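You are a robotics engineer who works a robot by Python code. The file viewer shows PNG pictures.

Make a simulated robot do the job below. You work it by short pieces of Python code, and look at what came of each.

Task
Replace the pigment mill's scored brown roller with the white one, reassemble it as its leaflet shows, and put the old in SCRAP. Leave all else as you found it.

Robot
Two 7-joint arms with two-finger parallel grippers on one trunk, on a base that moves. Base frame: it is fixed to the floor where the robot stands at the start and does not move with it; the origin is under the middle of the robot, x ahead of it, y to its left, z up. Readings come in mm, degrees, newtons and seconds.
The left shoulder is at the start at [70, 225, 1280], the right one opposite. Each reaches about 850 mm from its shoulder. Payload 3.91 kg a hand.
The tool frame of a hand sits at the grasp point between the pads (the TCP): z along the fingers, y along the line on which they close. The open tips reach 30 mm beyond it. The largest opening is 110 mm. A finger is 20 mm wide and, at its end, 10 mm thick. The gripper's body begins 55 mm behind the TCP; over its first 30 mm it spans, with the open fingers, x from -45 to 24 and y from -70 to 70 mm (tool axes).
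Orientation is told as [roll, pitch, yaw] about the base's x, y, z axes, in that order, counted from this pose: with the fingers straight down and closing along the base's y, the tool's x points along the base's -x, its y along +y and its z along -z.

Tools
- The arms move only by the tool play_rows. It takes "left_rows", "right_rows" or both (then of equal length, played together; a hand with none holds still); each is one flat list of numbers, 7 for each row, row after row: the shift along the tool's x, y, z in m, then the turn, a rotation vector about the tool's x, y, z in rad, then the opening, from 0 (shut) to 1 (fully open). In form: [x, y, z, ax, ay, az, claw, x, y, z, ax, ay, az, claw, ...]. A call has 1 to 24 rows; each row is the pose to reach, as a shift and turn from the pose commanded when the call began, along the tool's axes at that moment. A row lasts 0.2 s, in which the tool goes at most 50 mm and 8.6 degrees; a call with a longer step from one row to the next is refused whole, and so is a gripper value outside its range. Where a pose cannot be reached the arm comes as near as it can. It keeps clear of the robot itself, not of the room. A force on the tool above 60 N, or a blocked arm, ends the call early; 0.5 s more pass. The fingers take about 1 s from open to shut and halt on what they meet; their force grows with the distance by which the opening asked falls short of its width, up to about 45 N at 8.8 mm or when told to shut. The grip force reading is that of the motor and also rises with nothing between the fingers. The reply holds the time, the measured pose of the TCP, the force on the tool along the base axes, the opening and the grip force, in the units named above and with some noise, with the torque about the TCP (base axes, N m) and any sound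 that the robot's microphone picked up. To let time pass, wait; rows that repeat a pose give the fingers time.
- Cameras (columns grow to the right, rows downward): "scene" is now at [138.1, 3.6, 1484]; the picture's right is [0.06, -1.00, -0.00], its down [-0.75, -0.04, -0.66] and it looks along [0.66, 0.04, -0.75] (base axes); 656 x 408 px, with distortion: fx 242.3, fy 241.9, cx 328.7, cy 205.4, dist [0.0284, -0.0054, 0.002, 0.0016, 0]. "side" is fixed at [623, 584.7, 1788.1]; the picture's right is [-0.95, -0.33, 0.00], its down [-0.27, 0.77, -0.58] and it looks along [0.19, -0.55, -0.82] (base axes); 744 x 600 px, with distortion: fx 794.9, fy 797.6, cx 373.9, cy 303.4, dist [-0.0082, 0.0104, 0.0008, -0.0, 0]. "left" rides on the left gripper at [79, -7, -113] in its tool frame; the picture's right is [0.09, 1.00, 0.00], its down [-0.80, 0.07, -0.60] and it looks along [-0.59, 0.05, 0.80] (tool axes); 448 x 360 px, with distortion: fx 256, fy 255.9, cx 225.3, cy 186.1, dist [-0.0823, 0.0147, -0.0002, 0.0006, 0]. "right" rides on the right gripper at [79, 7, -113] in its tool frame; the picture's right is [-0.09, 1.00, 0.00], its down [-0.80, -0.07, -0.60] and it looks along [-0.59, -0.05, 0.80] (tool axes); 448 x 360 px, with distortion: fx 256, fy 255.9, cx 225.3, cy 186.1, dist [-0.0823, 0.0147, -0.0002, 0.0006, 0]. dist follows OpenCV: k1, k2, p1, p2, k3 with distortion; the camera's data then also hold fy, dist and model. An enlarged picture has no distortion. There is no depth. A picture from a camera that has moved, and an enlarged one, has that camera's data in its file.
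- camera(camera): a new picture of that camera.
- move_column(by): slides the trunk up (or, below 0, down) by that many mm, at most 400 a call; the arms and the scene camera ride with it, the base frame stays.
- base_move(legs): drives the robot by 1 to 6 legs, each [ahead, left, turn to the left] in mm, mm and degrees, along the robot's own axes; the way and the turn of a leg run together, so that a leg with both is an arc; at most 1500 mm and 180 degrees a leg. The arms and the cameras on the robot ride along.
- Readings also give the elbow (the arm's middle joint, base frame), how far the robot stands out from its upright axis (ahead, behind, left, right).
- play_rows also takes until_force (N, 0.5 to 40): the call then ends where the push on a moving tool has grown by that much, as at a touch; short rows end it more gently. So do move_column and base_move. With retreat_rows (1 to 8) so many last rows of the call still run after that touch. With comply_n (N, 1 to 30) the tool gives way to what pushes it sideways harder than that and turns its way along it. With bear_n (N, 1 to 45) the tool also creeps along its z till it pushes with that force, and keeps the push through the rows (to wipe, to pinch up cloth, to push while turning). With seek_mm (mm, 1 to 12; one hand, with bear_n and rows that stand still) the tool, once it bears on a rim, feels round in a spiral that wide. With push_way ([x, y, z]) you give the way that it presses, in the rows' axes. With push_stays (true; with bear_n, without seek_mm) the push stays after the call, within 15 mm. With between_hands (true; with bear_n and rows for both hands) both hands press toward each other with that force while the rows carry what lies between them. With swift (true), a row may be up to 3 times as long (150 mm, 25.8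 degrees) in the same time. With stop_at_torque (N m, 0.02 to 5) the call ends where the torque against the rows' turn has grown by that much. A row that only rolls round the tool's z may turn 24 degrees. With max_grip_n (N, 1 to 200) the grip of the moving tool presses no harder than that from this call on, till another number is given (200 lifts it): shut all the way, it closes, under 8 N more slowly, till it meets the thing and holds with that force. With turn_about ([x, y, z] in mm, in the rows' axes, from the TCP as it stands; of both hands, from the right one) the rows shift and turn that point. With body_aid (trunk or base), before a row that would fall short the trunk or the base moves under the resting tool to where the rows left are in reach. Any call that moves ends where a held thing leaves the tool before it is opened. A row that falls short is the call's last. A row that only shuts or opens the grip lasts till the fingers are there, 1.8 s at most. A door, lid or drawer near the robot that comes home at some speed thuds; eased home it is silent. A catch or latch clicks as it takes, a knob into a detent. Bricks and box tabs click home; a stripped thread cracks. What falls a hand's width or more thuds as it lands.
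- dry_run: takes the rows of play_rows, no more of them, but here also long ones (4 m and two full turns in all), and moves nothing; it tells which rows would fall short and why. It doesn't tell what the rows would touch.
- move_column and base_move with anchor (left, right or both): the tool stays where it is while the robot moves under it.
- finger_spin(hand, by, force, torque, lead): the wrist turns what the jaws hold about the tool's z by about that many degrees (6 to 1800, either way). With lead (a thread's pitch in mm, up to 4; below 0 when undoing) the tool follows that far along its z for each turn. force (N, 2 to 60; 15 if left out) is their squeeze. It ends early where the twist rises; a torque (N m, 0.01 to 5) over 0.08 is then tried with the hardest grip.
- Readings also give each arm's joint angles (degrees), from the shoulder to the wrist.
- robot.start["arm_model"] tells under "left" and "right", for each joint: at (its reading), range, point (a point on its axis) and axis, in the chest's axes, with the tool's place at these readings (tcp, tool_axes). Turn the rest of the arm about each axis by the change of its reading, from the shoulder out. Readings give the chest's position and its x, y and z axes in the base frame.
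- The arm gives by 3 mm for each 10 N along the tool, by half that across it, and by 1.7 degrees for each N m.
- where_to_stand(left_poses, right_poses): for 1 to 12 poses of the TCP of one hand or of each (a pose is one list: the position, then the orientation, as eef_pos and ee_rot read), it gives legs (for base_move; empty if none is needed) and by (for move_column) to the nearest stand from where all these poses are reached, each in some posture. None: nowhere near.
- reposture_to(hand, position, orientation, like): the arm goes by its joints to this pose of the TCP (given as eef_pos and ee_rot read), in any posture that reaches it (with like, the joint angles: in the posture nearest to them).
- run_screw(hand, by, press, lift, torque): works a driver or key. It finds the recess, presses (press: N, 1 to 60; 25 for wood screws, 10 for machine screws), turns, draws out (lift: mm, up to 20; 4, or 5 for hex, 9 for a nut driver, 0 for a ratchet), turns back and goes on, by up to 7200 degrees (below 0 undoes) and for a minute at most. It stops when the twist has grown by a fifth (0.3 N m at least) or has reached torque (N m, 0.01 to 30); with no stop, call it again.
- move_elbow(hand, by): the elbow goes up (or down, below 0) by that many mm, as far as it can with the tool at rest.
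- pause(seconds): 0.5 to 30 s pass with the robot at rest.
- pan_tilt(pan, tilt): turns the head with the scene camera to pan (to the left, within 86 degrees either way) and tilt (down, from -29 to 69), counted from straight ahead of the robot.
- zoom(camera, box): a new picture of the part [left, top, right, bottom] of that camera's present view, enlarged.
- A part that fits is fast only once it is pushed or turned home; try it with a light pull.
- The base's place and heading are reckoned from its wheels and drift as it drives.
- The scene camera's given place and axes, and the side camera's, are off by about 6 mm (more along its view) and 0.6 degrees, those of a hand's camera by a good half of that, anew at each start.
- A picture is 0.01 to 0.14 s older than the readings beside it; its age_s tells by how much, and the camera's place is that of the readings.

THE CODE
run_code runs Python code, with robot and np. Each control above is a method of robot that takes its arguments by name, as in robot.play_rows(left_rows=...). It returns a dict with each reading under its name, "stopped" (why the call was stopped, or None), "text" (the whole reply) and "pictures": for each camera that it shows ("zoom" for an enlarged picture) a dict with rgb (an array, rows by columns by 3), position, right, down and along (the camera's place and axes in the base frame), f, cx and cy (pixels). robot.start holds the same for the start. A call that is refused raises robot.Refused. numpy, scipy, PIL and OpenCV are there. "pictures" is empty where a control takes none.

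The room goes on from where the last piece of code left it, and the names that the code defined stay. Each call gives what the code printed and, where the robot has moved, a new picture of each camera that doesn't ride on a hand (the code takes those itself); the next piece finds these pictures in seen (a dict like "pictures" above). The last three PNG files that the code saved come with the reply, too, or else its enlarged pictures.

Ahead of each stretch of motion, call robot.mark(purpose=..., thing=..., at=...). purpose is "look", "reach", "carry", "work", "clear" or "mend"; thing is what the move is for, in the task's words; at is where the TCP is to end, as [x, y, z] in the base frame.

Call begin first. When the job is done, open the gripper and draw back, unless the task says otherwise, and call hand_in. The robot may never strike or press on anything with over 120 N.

Request:
begin()

```text
The code runs in /workdir/runs/start0.
t: 0.0
left_eef_pos: [525.3, 155.9, 1193.8]
left_ee_rot: [0.0, 0.1, 0.0]
left_force: [-0.4, -0.9, 0.2]
left_torque: [0.01, 0.01, 0.01]
left_width: 109.7
left_grasp_force: 0.1
left_joint angles: [131.3, 24.9, -119.4, 86.0, -83.7, 37.2, 143.4]
left_elbow: [284.1, 333.1, 1457.8]
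right_eef_pos: [470.3, -336.4, 1245.6]
right_ee_rot: [0.2, 0.1, 0.0]
right_force: [-0.6, 0.1, 0.0]
right_torque: [0.0, 0.01, 0.02]
right_width: 109.9
right_grasp_force: 0.1
right_joint angles: [-17.6, 146.2, 22.5, 96.3, -74.8, 51.1, 124.5]
right_elbow: [164.2, -384.0, 1515.7]
trunk travel left (down, up): [-775.0, 165.0]
robot x, y, heading: [-1.1, 0.2, -0.3]
stands out: [577.0, 265.0, 414.0, 464.0]
chest position: [5.8, -1.1, 1280.5]
chest axes: [[1.0, 0.0, -0.0041], [0.0, 1.0, 0.0006], [0.0041, -0.0006, 1.0]]
head pan, tilt: [3.2, 48.6]
at 0 s; pictures: scene, side
```

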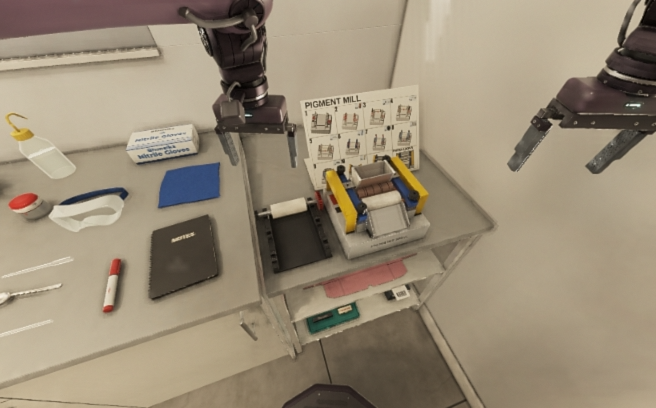

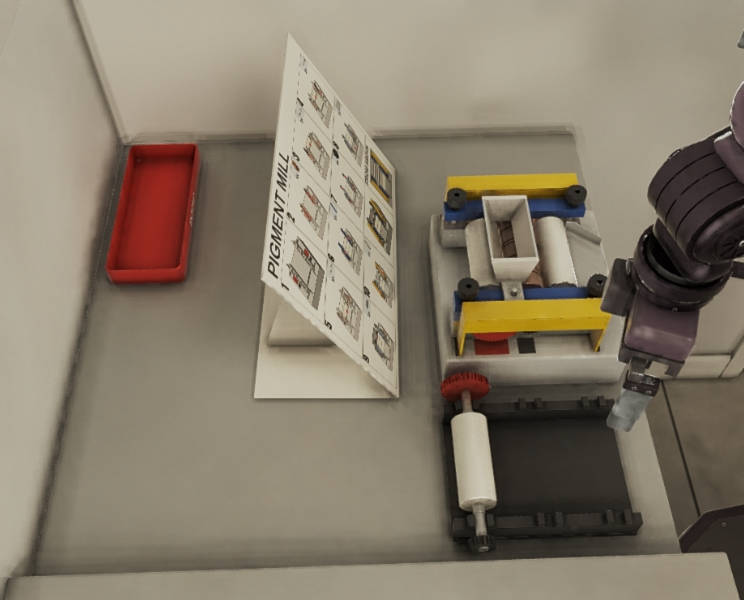

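```python
from PIL import Image
import cv2, json
def save(r,name,key=None):
    p=r['pictures']
    key=key or list(p)[0]
    Image.fromarray(p[key]['rgb']).save(name)
    return p[key]
r=robot.zoom(camera='scene',box=[295,80,430,195]); z1=save(r,'z1.png'); print(z1['rgb'].shape,{k:v for k,v in z1.items() if k!='rgb'})
r=robot.zoom(camera='scene',box=[310,145,440,265]); z2=save(r,'z2.png')
r=robot.zoom(camera='side',box=[420,160,630,390]); z3=save(r,'z3.png')
print(robot.start.keys())
print(robot.start['arm_model'])
```

```text
(412, 656, 3) {'position': array([ 138.1,    3.6, 1484. ]), 'right': array([ 5.610e-02, -9.984e-01, -9.000e-04]), 'down': array([-0.7515, -0.0417, -0.6584]), 'along': array([ 0.6574,  0.0376, -0.7526]), 'f': 869.6, 'cx': 207.8, 'cy': 449.0, 'age_s': 0.047}
dict_keys(['stopped', 'text', 't', 'left_eef_pos', 'left_ee_rot', 'left_force', 'left_torque', 'left_width', 'left_grasp_force', 'left_joint angles', 'left_elbow', 'right_eef_pos', 'right_ee_rot', 'right_force', 'right_torque', 'right_width', 'right_grasp_force', 'right_joint angles', 'right_elbow', 'trunk travel left (down, up)', 'robot x, y, heading', 'stands out', 'chest position', 'chest axes', 'head pan, tilt', 'pictures', 'arm_model'])
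{'left': {'at': [131.33, 24.95, -119.45, 86.03, -83.74, 37.16, 143.37], 'range': [[-66.0, 170.0], [-23.0, 147.0], [-147.0, 147.0], [2.0, 144.0], [-84.0, 84.0], [-115.0, 115.0], [-172.0, 172.0]], 'point': [[64.8, 155.8, 0.4], [64.8, 225.8, 0.3], [125.8, 263.8, 54.4], [280.3, 336.7, 178.2], [477.3, 130.0, 167.1], [514.1, 157.0, 107.6], [514.5, 157.0, 52.6]], 'axis': [[0.0, -1.0, 0.0006], [-0.6634, 0.0005, 0.7482], [-0.6784, -0.4221, -0.6013], [0.4226, 0.4453, -0.7894], [-0.6352, -0.4758, -0.6084], [-0.5965, 0.8026, -0.0048], [-0.0073, 0.0006, 1.0]], 'slides': [False, False, False, False, False, False, False], 'tcp': [515.4, 156.9, -82.4], 'tool_axes': [[-1.0, 0.0001, -0.0073], [0.0001, 1.0, -0.0006], [0.0073, -0.0006, -1.0]]}, 'right': {'at': [-17.56, 146.23, 22.52, 96.27, -74.78, 51.15, 124.45], 'range': [[-66.0, 170.0], [-23.0, 147.0], [-147.0, 147.0], [2.0, 144.0], [-84.0, 84.0], [-115.0, 115.0], [-172.0, 172.0]], 'point': [[64.8, -154.2, 0.6], [64.8, -224.2, 0.6], [87.0, -274.2, 72.1], [157.9, -384.4, 237.3], [425.0, -287.3, 207.8], [458.4, -335.5, 161.0], [458.7, -335.5, 106.0]], 'axis': [[0.0, -1.0, 0.0006], [-0.9546, 0.0002, 0.2978], [0.2476, -0.5554, 0.7939], [-0.2128, 0.7682, 0.6038], [0.3493, -0.5173, 0.7813], [0.8247, 0.5656, 0.0057], [0.007, -0.0001, -1.0]], 'slides': [False, False, False, False, False, False, False], 'tcp': [459.7, -335.5, -29.0], 'tool_axes': [[-1.0, 0.0002, -0.007], [0.0002, 1.0, -0.0001], [0.007, -0.0001, -1.0]]}}
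at 0 s; pictures: z1.png, z2.png, z3.png
```

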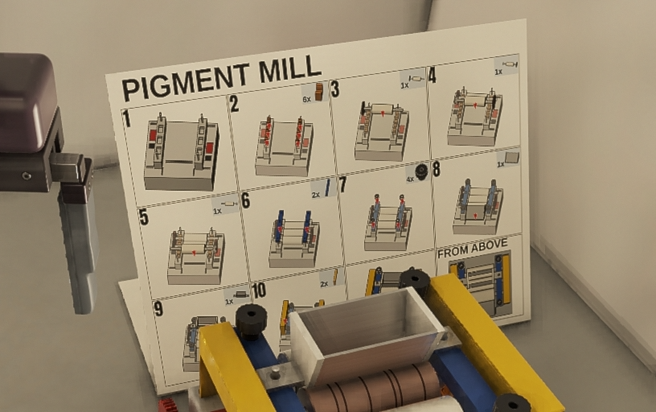

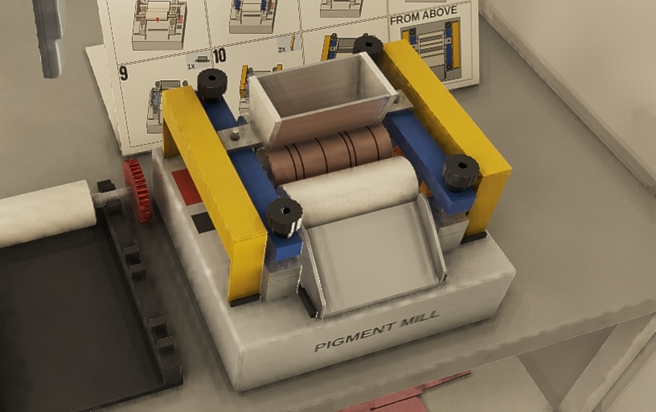

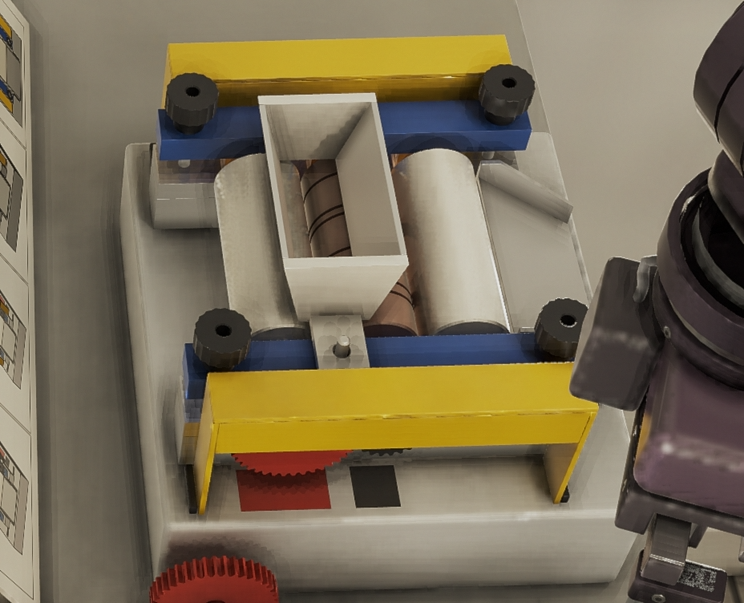

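```python
def zs(cam,box,name):
    r=robot.zoom(camera=cam,box=box); return save(r,name)
a=zs('scene',[302,98,365,140],'z1.png')
b=zs('scene',[360,90,423,132],'z2.png')
c=zs('scene',[305,128,368,170],'z3.png')
```

```text
at 0 s; pictures: z1.png, z2.png, z3.png
```

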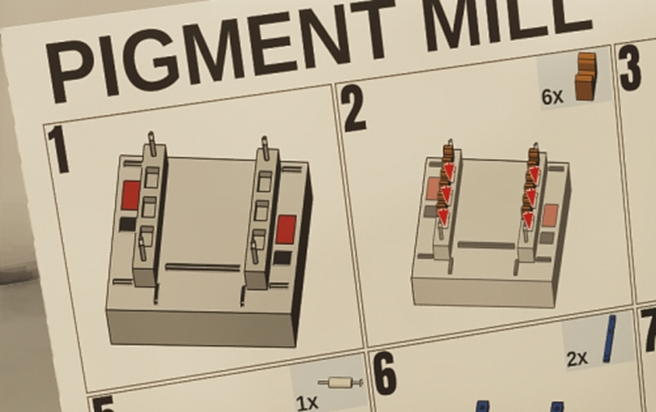

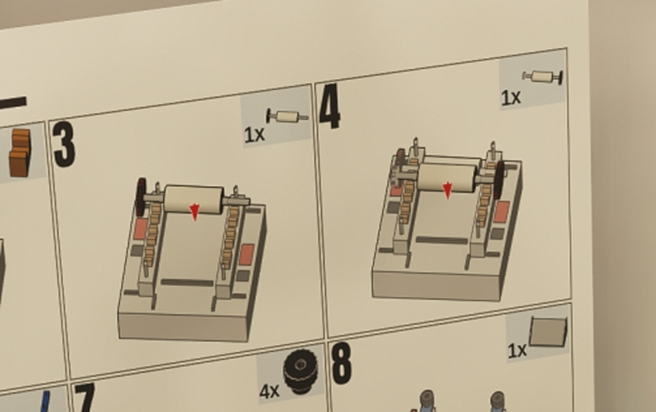

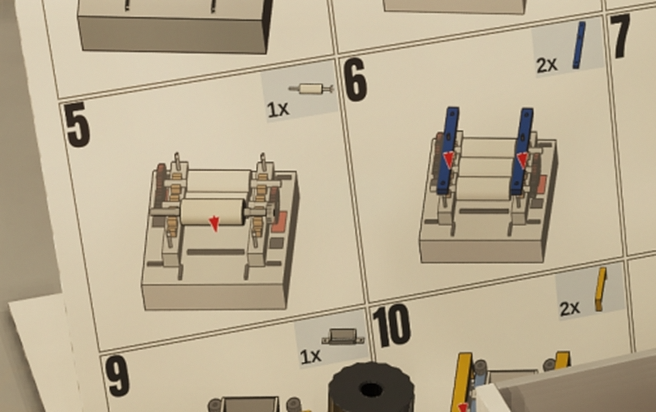

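```python
a=zs('scene',[360,120,423,175],'z1.png')
b=zs('side',[325,240,405,400],'z2.png')
c=zs('side',[325,110,405,270],'z3.png')
```

```text
at 0 s; pictures: z1.png, z2.png, z3.png
```

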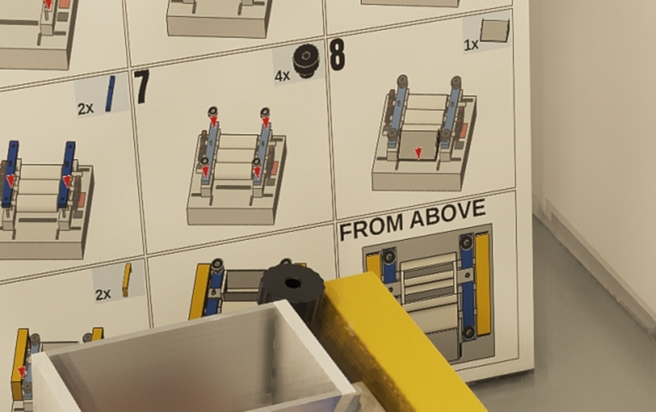

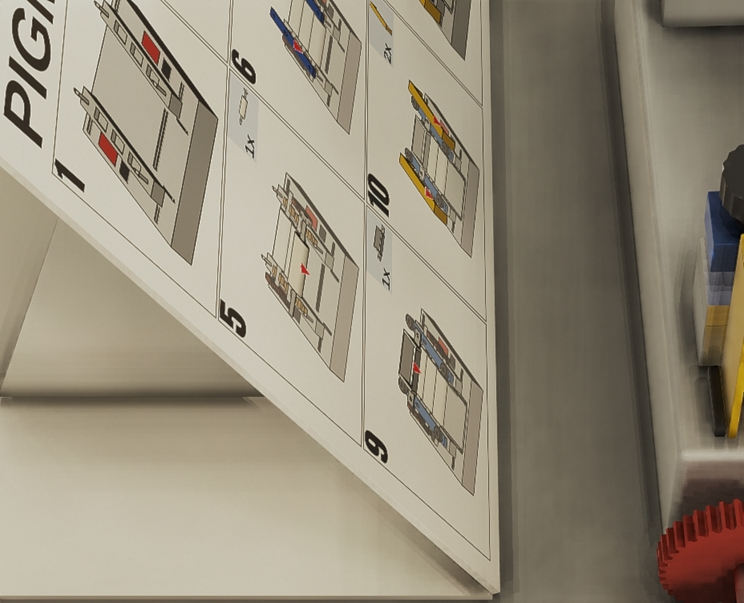

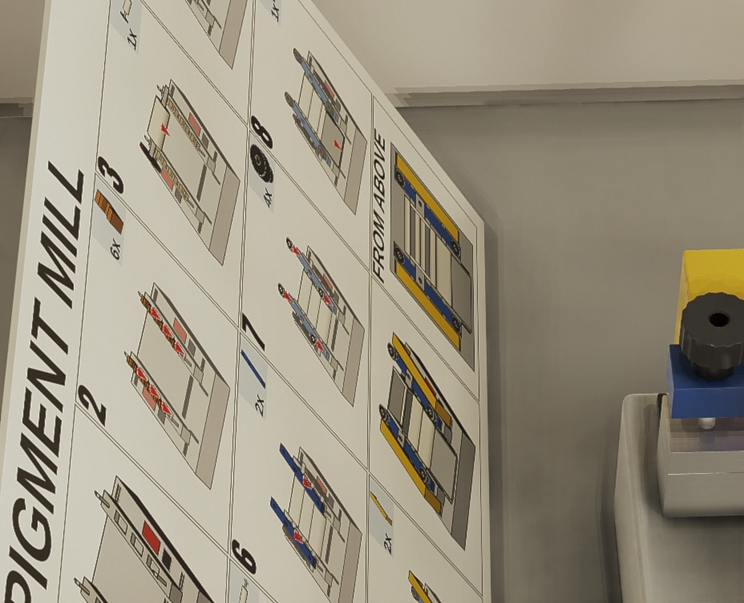

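```python
a=zs('side',[80,130,240,300],'z1.png')
b=zs('side',[420,360,660,570],'z2.png')
c=zs('scene',[270,230,460,350],'z3.png')
```

```text
at 0 s; pictures: z1.png, z2.png, z3.png
```

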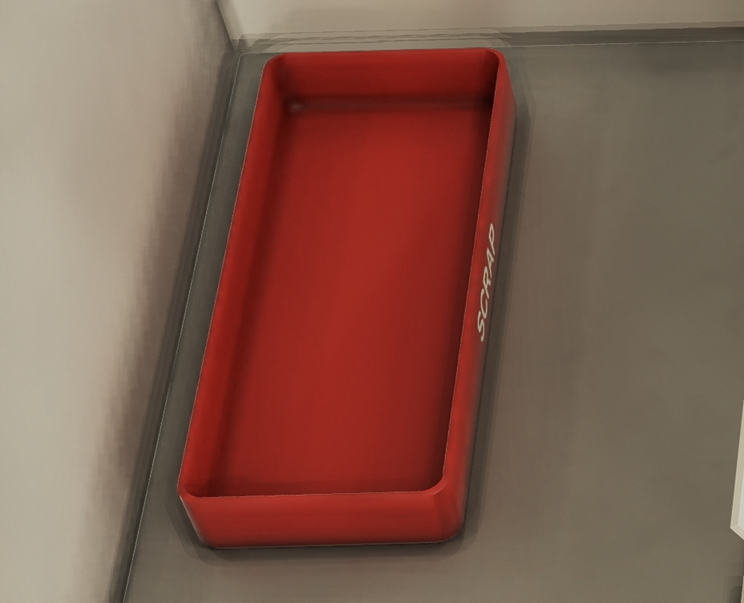

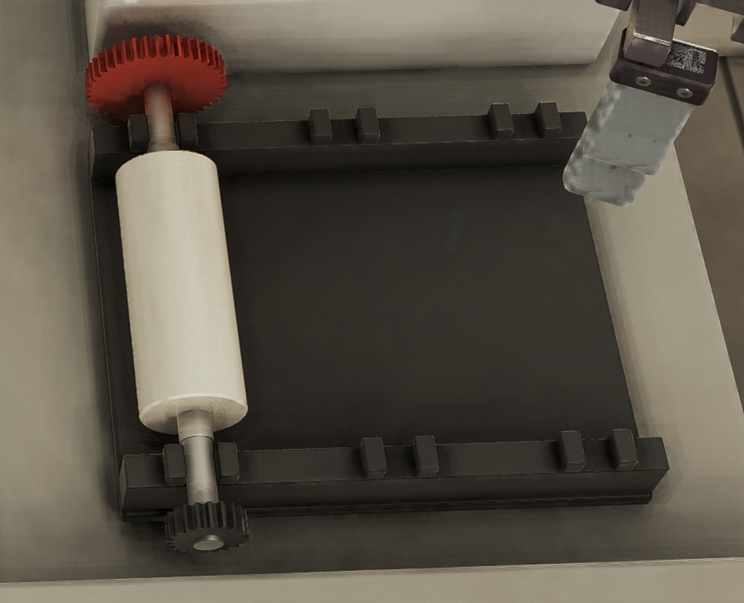

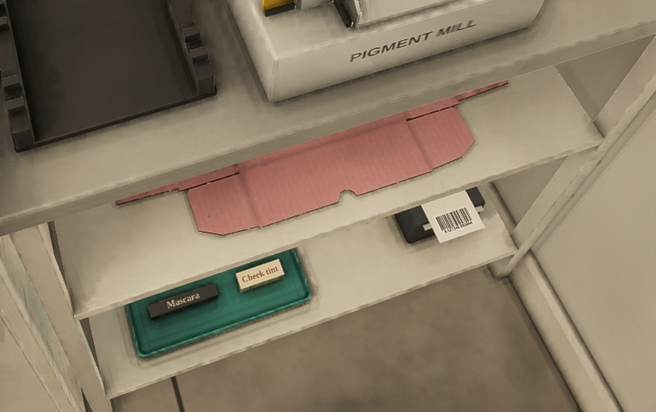

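```python
P={}
def Z(cam,box,key,fn=None):
    r=robot.zoom(camera=cam,box=box); p=r['pictures']['zoom']; P[key]=p
    if fn: Image.fromarray(p['rgb']).save(fn)
    return p
def ray(p,u,v):
    if isinstance(p,str): p=P[p]
    x=(u-p['cx'])/p['f']; y=(v-p['cy'])/p.get('fy',p['f'])
    if p.get('dist') is not None and np.any(np.array(p['dist'])!=0):
        K=np.array([[p['f'],0,p['cx']],[0,p.get('fy',p['f']),p['cy']],[0,0,1]])
        x,y=cv2.undistortPoints(np.array([[[u,v]]],float),K,np.array(p['dist'],float))[0,0]
    d=np.array(p['along'])+x*np.array(p['right'])+y*np.array(p['down'])
    return np.array(p['position'],float), d/np.linalg.norm(d)
def tri(*obs):
    A=np.zeros((3,3));b=np.zeros(3);rs=[]
    for o in obs:
        c,d=ray(*o); M=np.eye(3)-np.outer(d,d);A+=M;b+=M@c;rs.append((c,M))
    X=np.linalg.solve(A,b)
    return X,[round(float(np.linalg.norm(M@(X-c))),1) for c,M in rs]
def onz(p,u,v,z):
    c,d=ray(p,u,v); return c+d*(z-c[2])/d[2]
def proj(p,X):
    if isinstance(p,str): p=P[p]
    d=np.array(X,float)-p['position']; zc=d@p['along']; x=d@p['right']/zc; y=d@p['down']/zc
    if p.get('dist') is not None:
        k1,k2,p1,p2,k3=p['dist']; r2=x*x+y*y; s=1+k1*r2+k2*r2*r2+k3*r2**3
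        x,y=x*s+2*p1*x*y+p2*(r2+2*x*x), y*s+p1*(r2+2*y*y)+2*p2*x*y
    return np.array([p['cx']+p['f']*x,p['cy']+p.get('fy',p['f'])*y])
np.set_printoptions(precision=1,suppress=True)
def big(key,fn,s=2):
    im=Image.fromarray(P[key]['rgb']); im.resize((im.width*s,im.height*s),Image.BICUBIC).save(fn)
Z('scene',[318,150,433,262],'sc1'); big('sc1','z1.png')
Z('side',[425,165,625,390],'sd1'); big('sd1','z2.png')
print({k:v for k,v in P['sc1'].items() if k!='rgb'})
print({k:v for k,v in robot.start['pictures']['scene'].items() if k!='rgb'})
```

```text
{'position': array([ 138.1,    3.6, 1484. ]), 'right': array([ 0.1, -1. , -0. ]), 'down': array([-0.8, -0. , -0.7]), 'along': array([ 0.7,  0. , -0.8]), 'f': 890.7, 'cx': 157.2, 'cy': 203.8, 'age_s': 0.047}
{'position': array([ 138.1,    3.6, 1484. ]), 'right': array([ 0.1, -1. , -0. ]), 'down': array([-0.8, -0. , -0.7]), 'along': array([ 0.7,  0. , -0.8]), 'f': 242.3, 'cx': 328.7, 'cy': 205.4, 'fy': 241.9, 'dist': array([ 0., -0.,  0.,  0.,  0.]), 'model': 'radial', 'age_s': 0.047}
at 0 s; pictures: z1.png, z2.png
```

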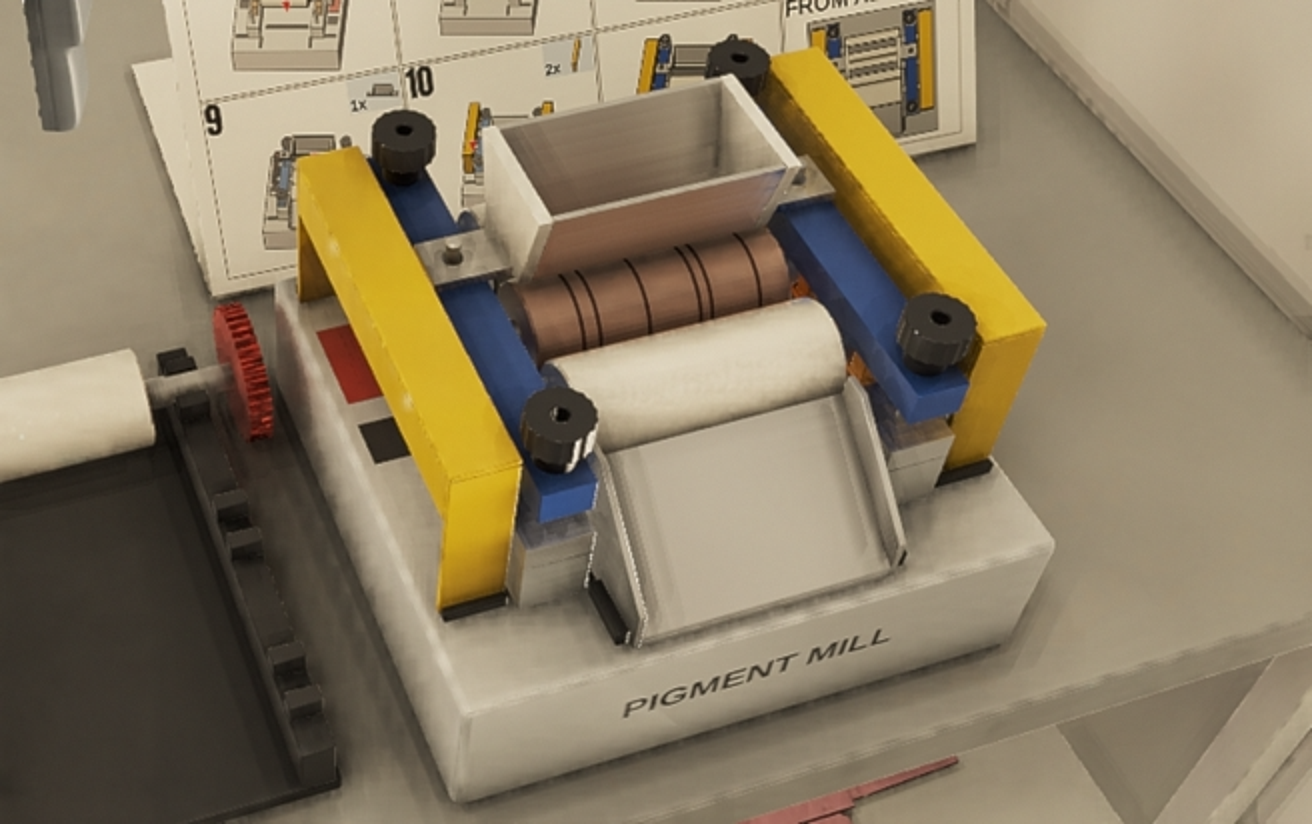

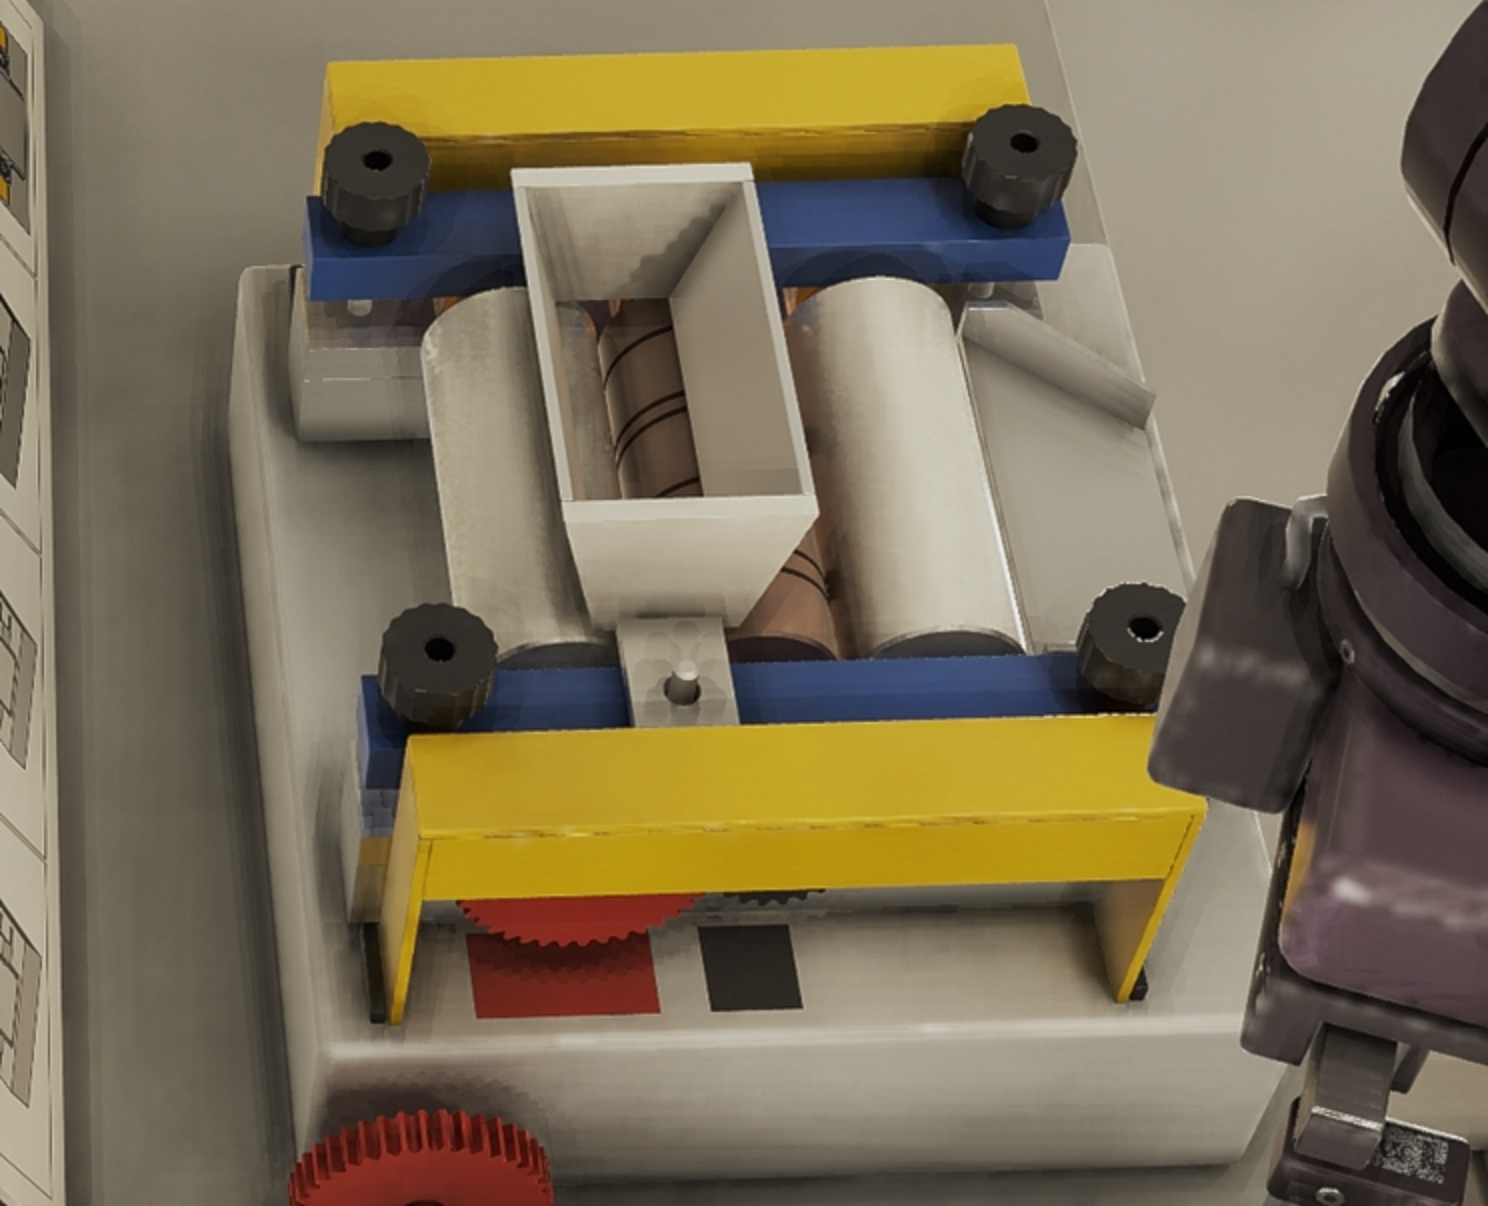

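```python
def h(u,v,s=2): return ((u+0.5)/s-0.5,(v+0.5)/s-0.5)
pts={'kBL':((404,130),(438,649)),'kFL':((561,414),(1143,628)),'kBR':((739,58),(377,159)),'kFR':((939,318),(1023,142)),
'hBL':((483,130),(566,518)),'hFL':((540,224),(818,511)),'hBR':((732,74),(512,171)),'hFR':((801,166),(750,163)),
'gLbo':((297,158),(418,836)),'gLbi':((358,147),(408,736)),'gLfo':((450,480),(1206,806)),'gRbo':((813,47),(329,63)),'gRfo':((1047,325),(1016,44)),
'pinL':((453,247),(686,670)),'gLfoot_f':((441,612),(1124,1001)),'gLfoot_b':((300,301),(396,1022)),'baseFLbot':((457,802),(1240,1163)),'barRf_in':((908,392),(1070,238)),'barRf_inb':((906,421),(1059,278)),
'blacksq_fo':((375,463),(802,1008)),'redsq_bo':((317,332),(478,1018))}
T={}
for k,(a,b) in pts.items():
    X,e=tri(('sc1',*h(*a)),('sd1',*h(*b)));T[k]=X;print(k,X,e)
for a,b in [('kBL','kFL'),('kBR','kFR'),('kBL','kBR'),('kFL','kFR'),('gLbo','gLfo'),('gRbo','gRfo')]:
    d=T[a]-T[b];print(a,b,np.linalg.norm(d),np.degrees(np.arctan2(d[1],d[0])))
```

```text
kBL [ 703.3   -0.  1010.7] [0.9, 0.9]
kFL [ 553.1  -58.7 1010.1] [1.0, 1.0]
kBR [ 756.9 -140.8 1011.5] [1.2, 1.2]
kFR [ 607.  -199.2 1010.9] [1.1, 1.1]
hBL [ 683.5  -31.1 1029.1] [0.6, 0.6]
hFL [ 630.1  -51.7 1029.3] [0.8, 0.8]
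hBR [ 722.2 -131.1 1029.7] [1.5, 1.5]
hFR [ 668.4 -152.7 1028.9] [1.1, 1.1]
gLbo [ 695.3   43.6 1000.3] [1.2, 1.2]
gLbi [ 704.3   18.4 1000.3] [0.6, 0.6]
gLfo [ 530.  -21. 1000.] [0.2, 0.2]
gRbo [ 778.8 -176.9 1002.5] [0.8, 0.8]
gRfo [ 614.9 -242.8 1001.2] [1.4, 1.4]
pinL [648.9 -21.4 998.4] [0.4, 0.4]
gLfoot_f [530.2 -21.4 918.3] [1.1, 1.1]
gLfoot_b [693.2  42.4 919.6] [0.7, 0.7]
baseFLbot [487.1 -31.5 849.2] [1.6, 1.6]
barRf_in [ 589.1 -190.6  990.1] [0.5, 0.5]
barRf_inb [ 588.9 -193.4  973.3] [1.2, 1.2]
blacksq_fo [602.6   6.1 918.7] [0.9, 0.9]
redsq_bo [675.2  34.1 918.7] [1.0, 1.0]
kBL kFL 161.28403681246675 21.337302028574463
kBR kFR 160.87998421431718 21.257668965911634
kBL kBR 150.6788739597012 110.83502338058264
kFL kFR 150.4521994506582 110.98822715262656
gLbo gLfo 177.41946852815528 21.335426694993476
gRbo gRfo 176.62301195632682 21.909207004946612
at 0 s; pictures: none, as the robot has not moved
```

```python
def C(cam,key,fn=None,s=2):
    r=robot.camera(camera=cam); P[key]=r['pictures'][cam]
    if fn: big(key,fn,s)
    return P[key]
C('left','l0','z1.png'); C('right','r0','z2.png')
th=np.radians(21.2); O=np.array([655.1,-99.7,0])
def RM(th): return np.array([[np.cos(th),-np.sin(th),0],[np.sin(th),np.cos(th),0],[0,0,1]])
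def toM(X): return RM(th).T@(np.array(X,float)-O)
def frM(m): return RM(th)@np.array(m,float)+O
for k in T: print(k,toM(T[k]))
```

```text
kBL [  81.    75.5 1010.7]
kFL [ -80.3   75.1 1010.1]
kBR [  80.1  -75.2 1011.5]
kFR [ -80.8  -75.3 1010.9]
hBL [  51.3   53.7 1029.1]
hFL [  -6.    53.8 1029.3]
hBR [  51.1  -53.6 1029.7]
hFR [  -6.7  -54.2 1028.9]
gLbo [  89.3  119.1 1000.3]
gLbi [  88.6   92.4 1000.3]
gLfo [ -88.2  118.7 1000. ]
gRbo [  87.4 -116.7 1002.5]
gRfo [ -89.2 -118.9 1001.2]
pinL [ 22.6  75.3 998.4]
gLfoot_f [-88.2 118.1 918.3]
gLfoot_b [ 86.9 118.7 919.6]
baseFLbot [-132.   124.4  849.2]
barRf_in [-94.4 -60.9 990.1]
barRf_inb [-95.6 -63.4 973.3]
blacksq_fo [-10.7 117.7 918.7]
redsq_bo [ 67.1 117.5 918.7]
at 0 s; pictures: z1.png, z2.png
```

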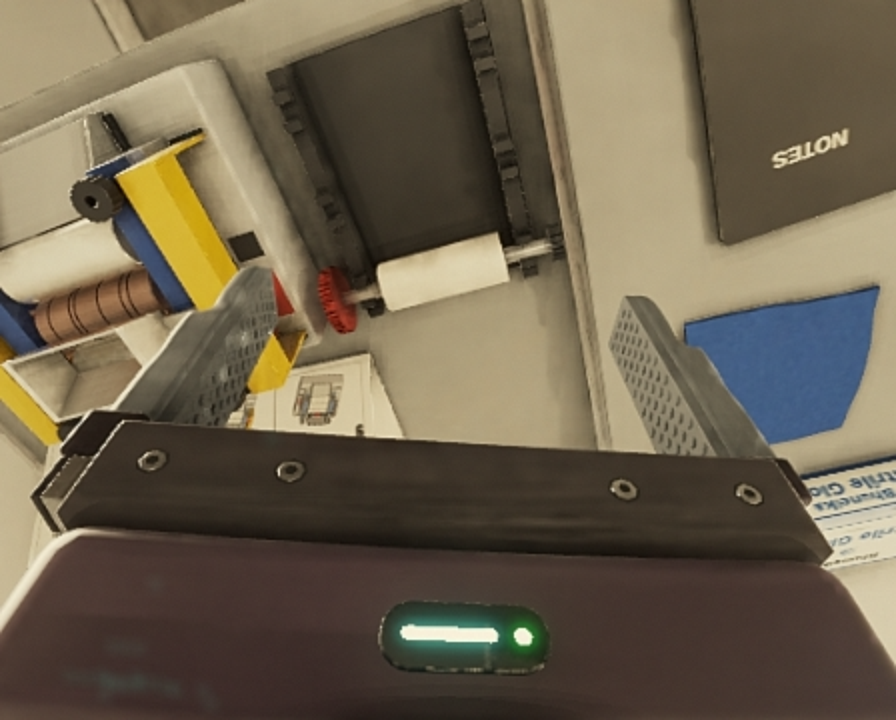

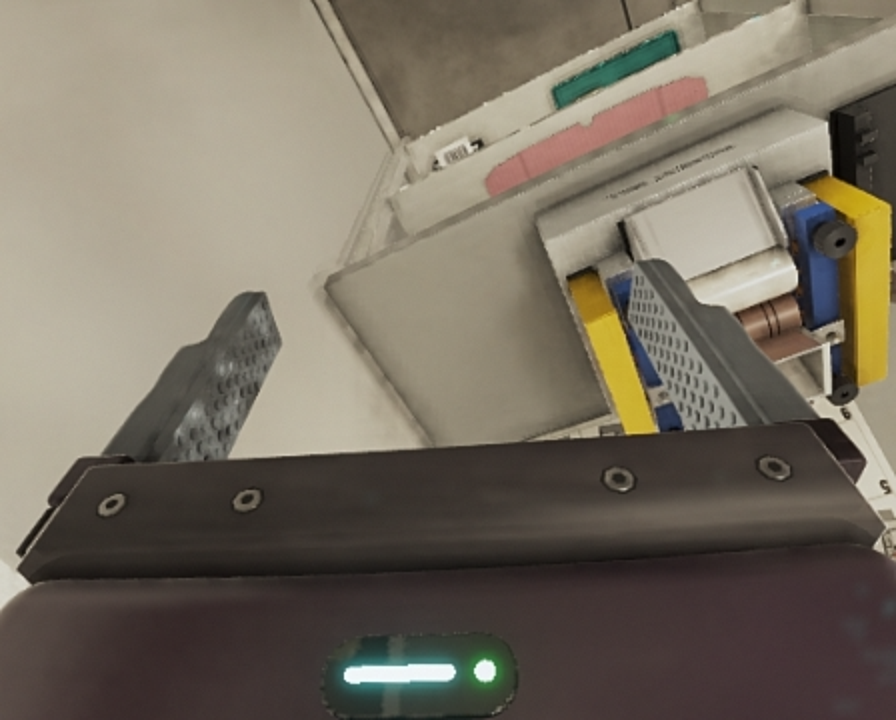

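```python
def rot180(key,fn,s=2):
    im=Image.fromarray(P[key]['rgb']).rotate(180); im.resize((im.width*s,im.height*s),Image.BICUBIC).save(fn)
Z('left',[20,40,140,140],'l1'); big('l1','z1.png')
Z('right',[260,50,448,220],'r1'); big('r1','z2.png')
Z('side',[440,290,560,380],'sd2'); big('sd2','z3.png',1)
```

```text
at 0 s; pictures: z1.png, z2.png, z3.png
```

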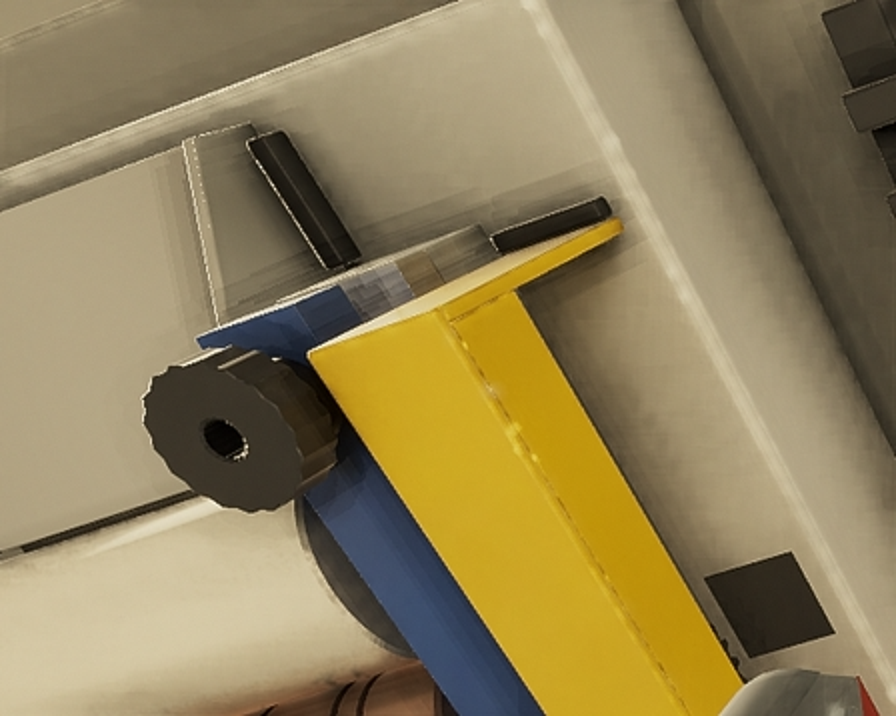

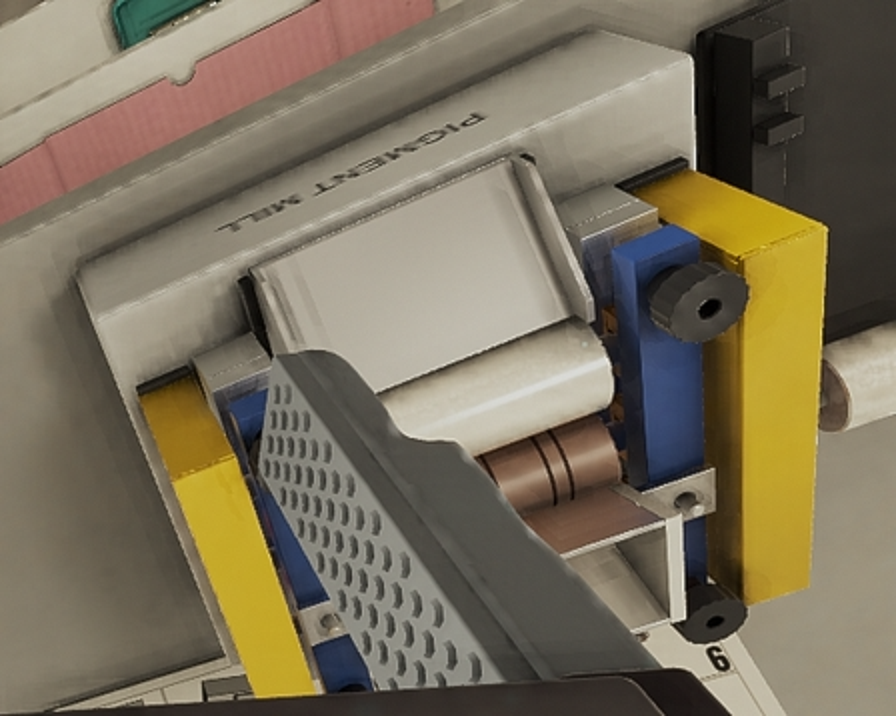

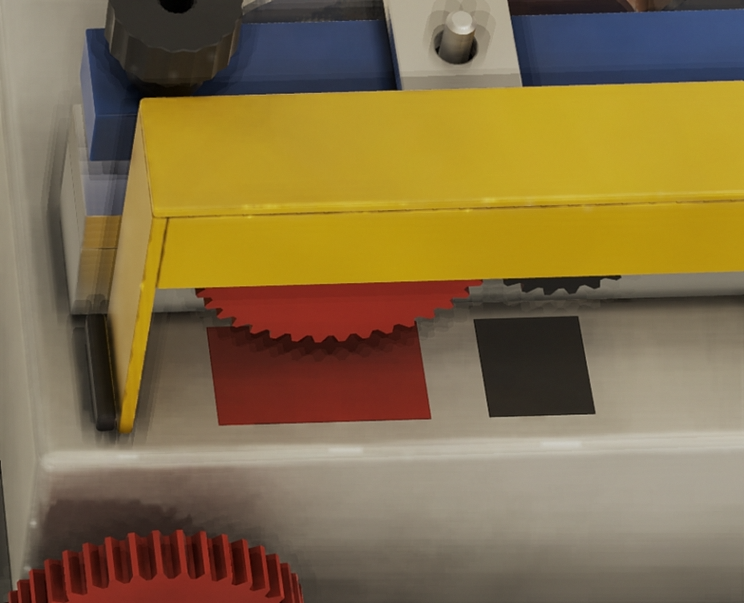

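```python
Z('scene',[235,75,505,300],'sc2'); big('sc2','z1.png')
Z('scene',[245,185,340,280],'sc3'); big('sc3','z2.png')
Z('side',[420,360,660,570],'sd3'); big('sd3','z3.png')
P['side0']=robot.start['pictures']['side']; P['scene0']=robot.start['pictures']['scene']
```

```text
at 0 s; pictures: z1.png, z2.png, z3.png
```

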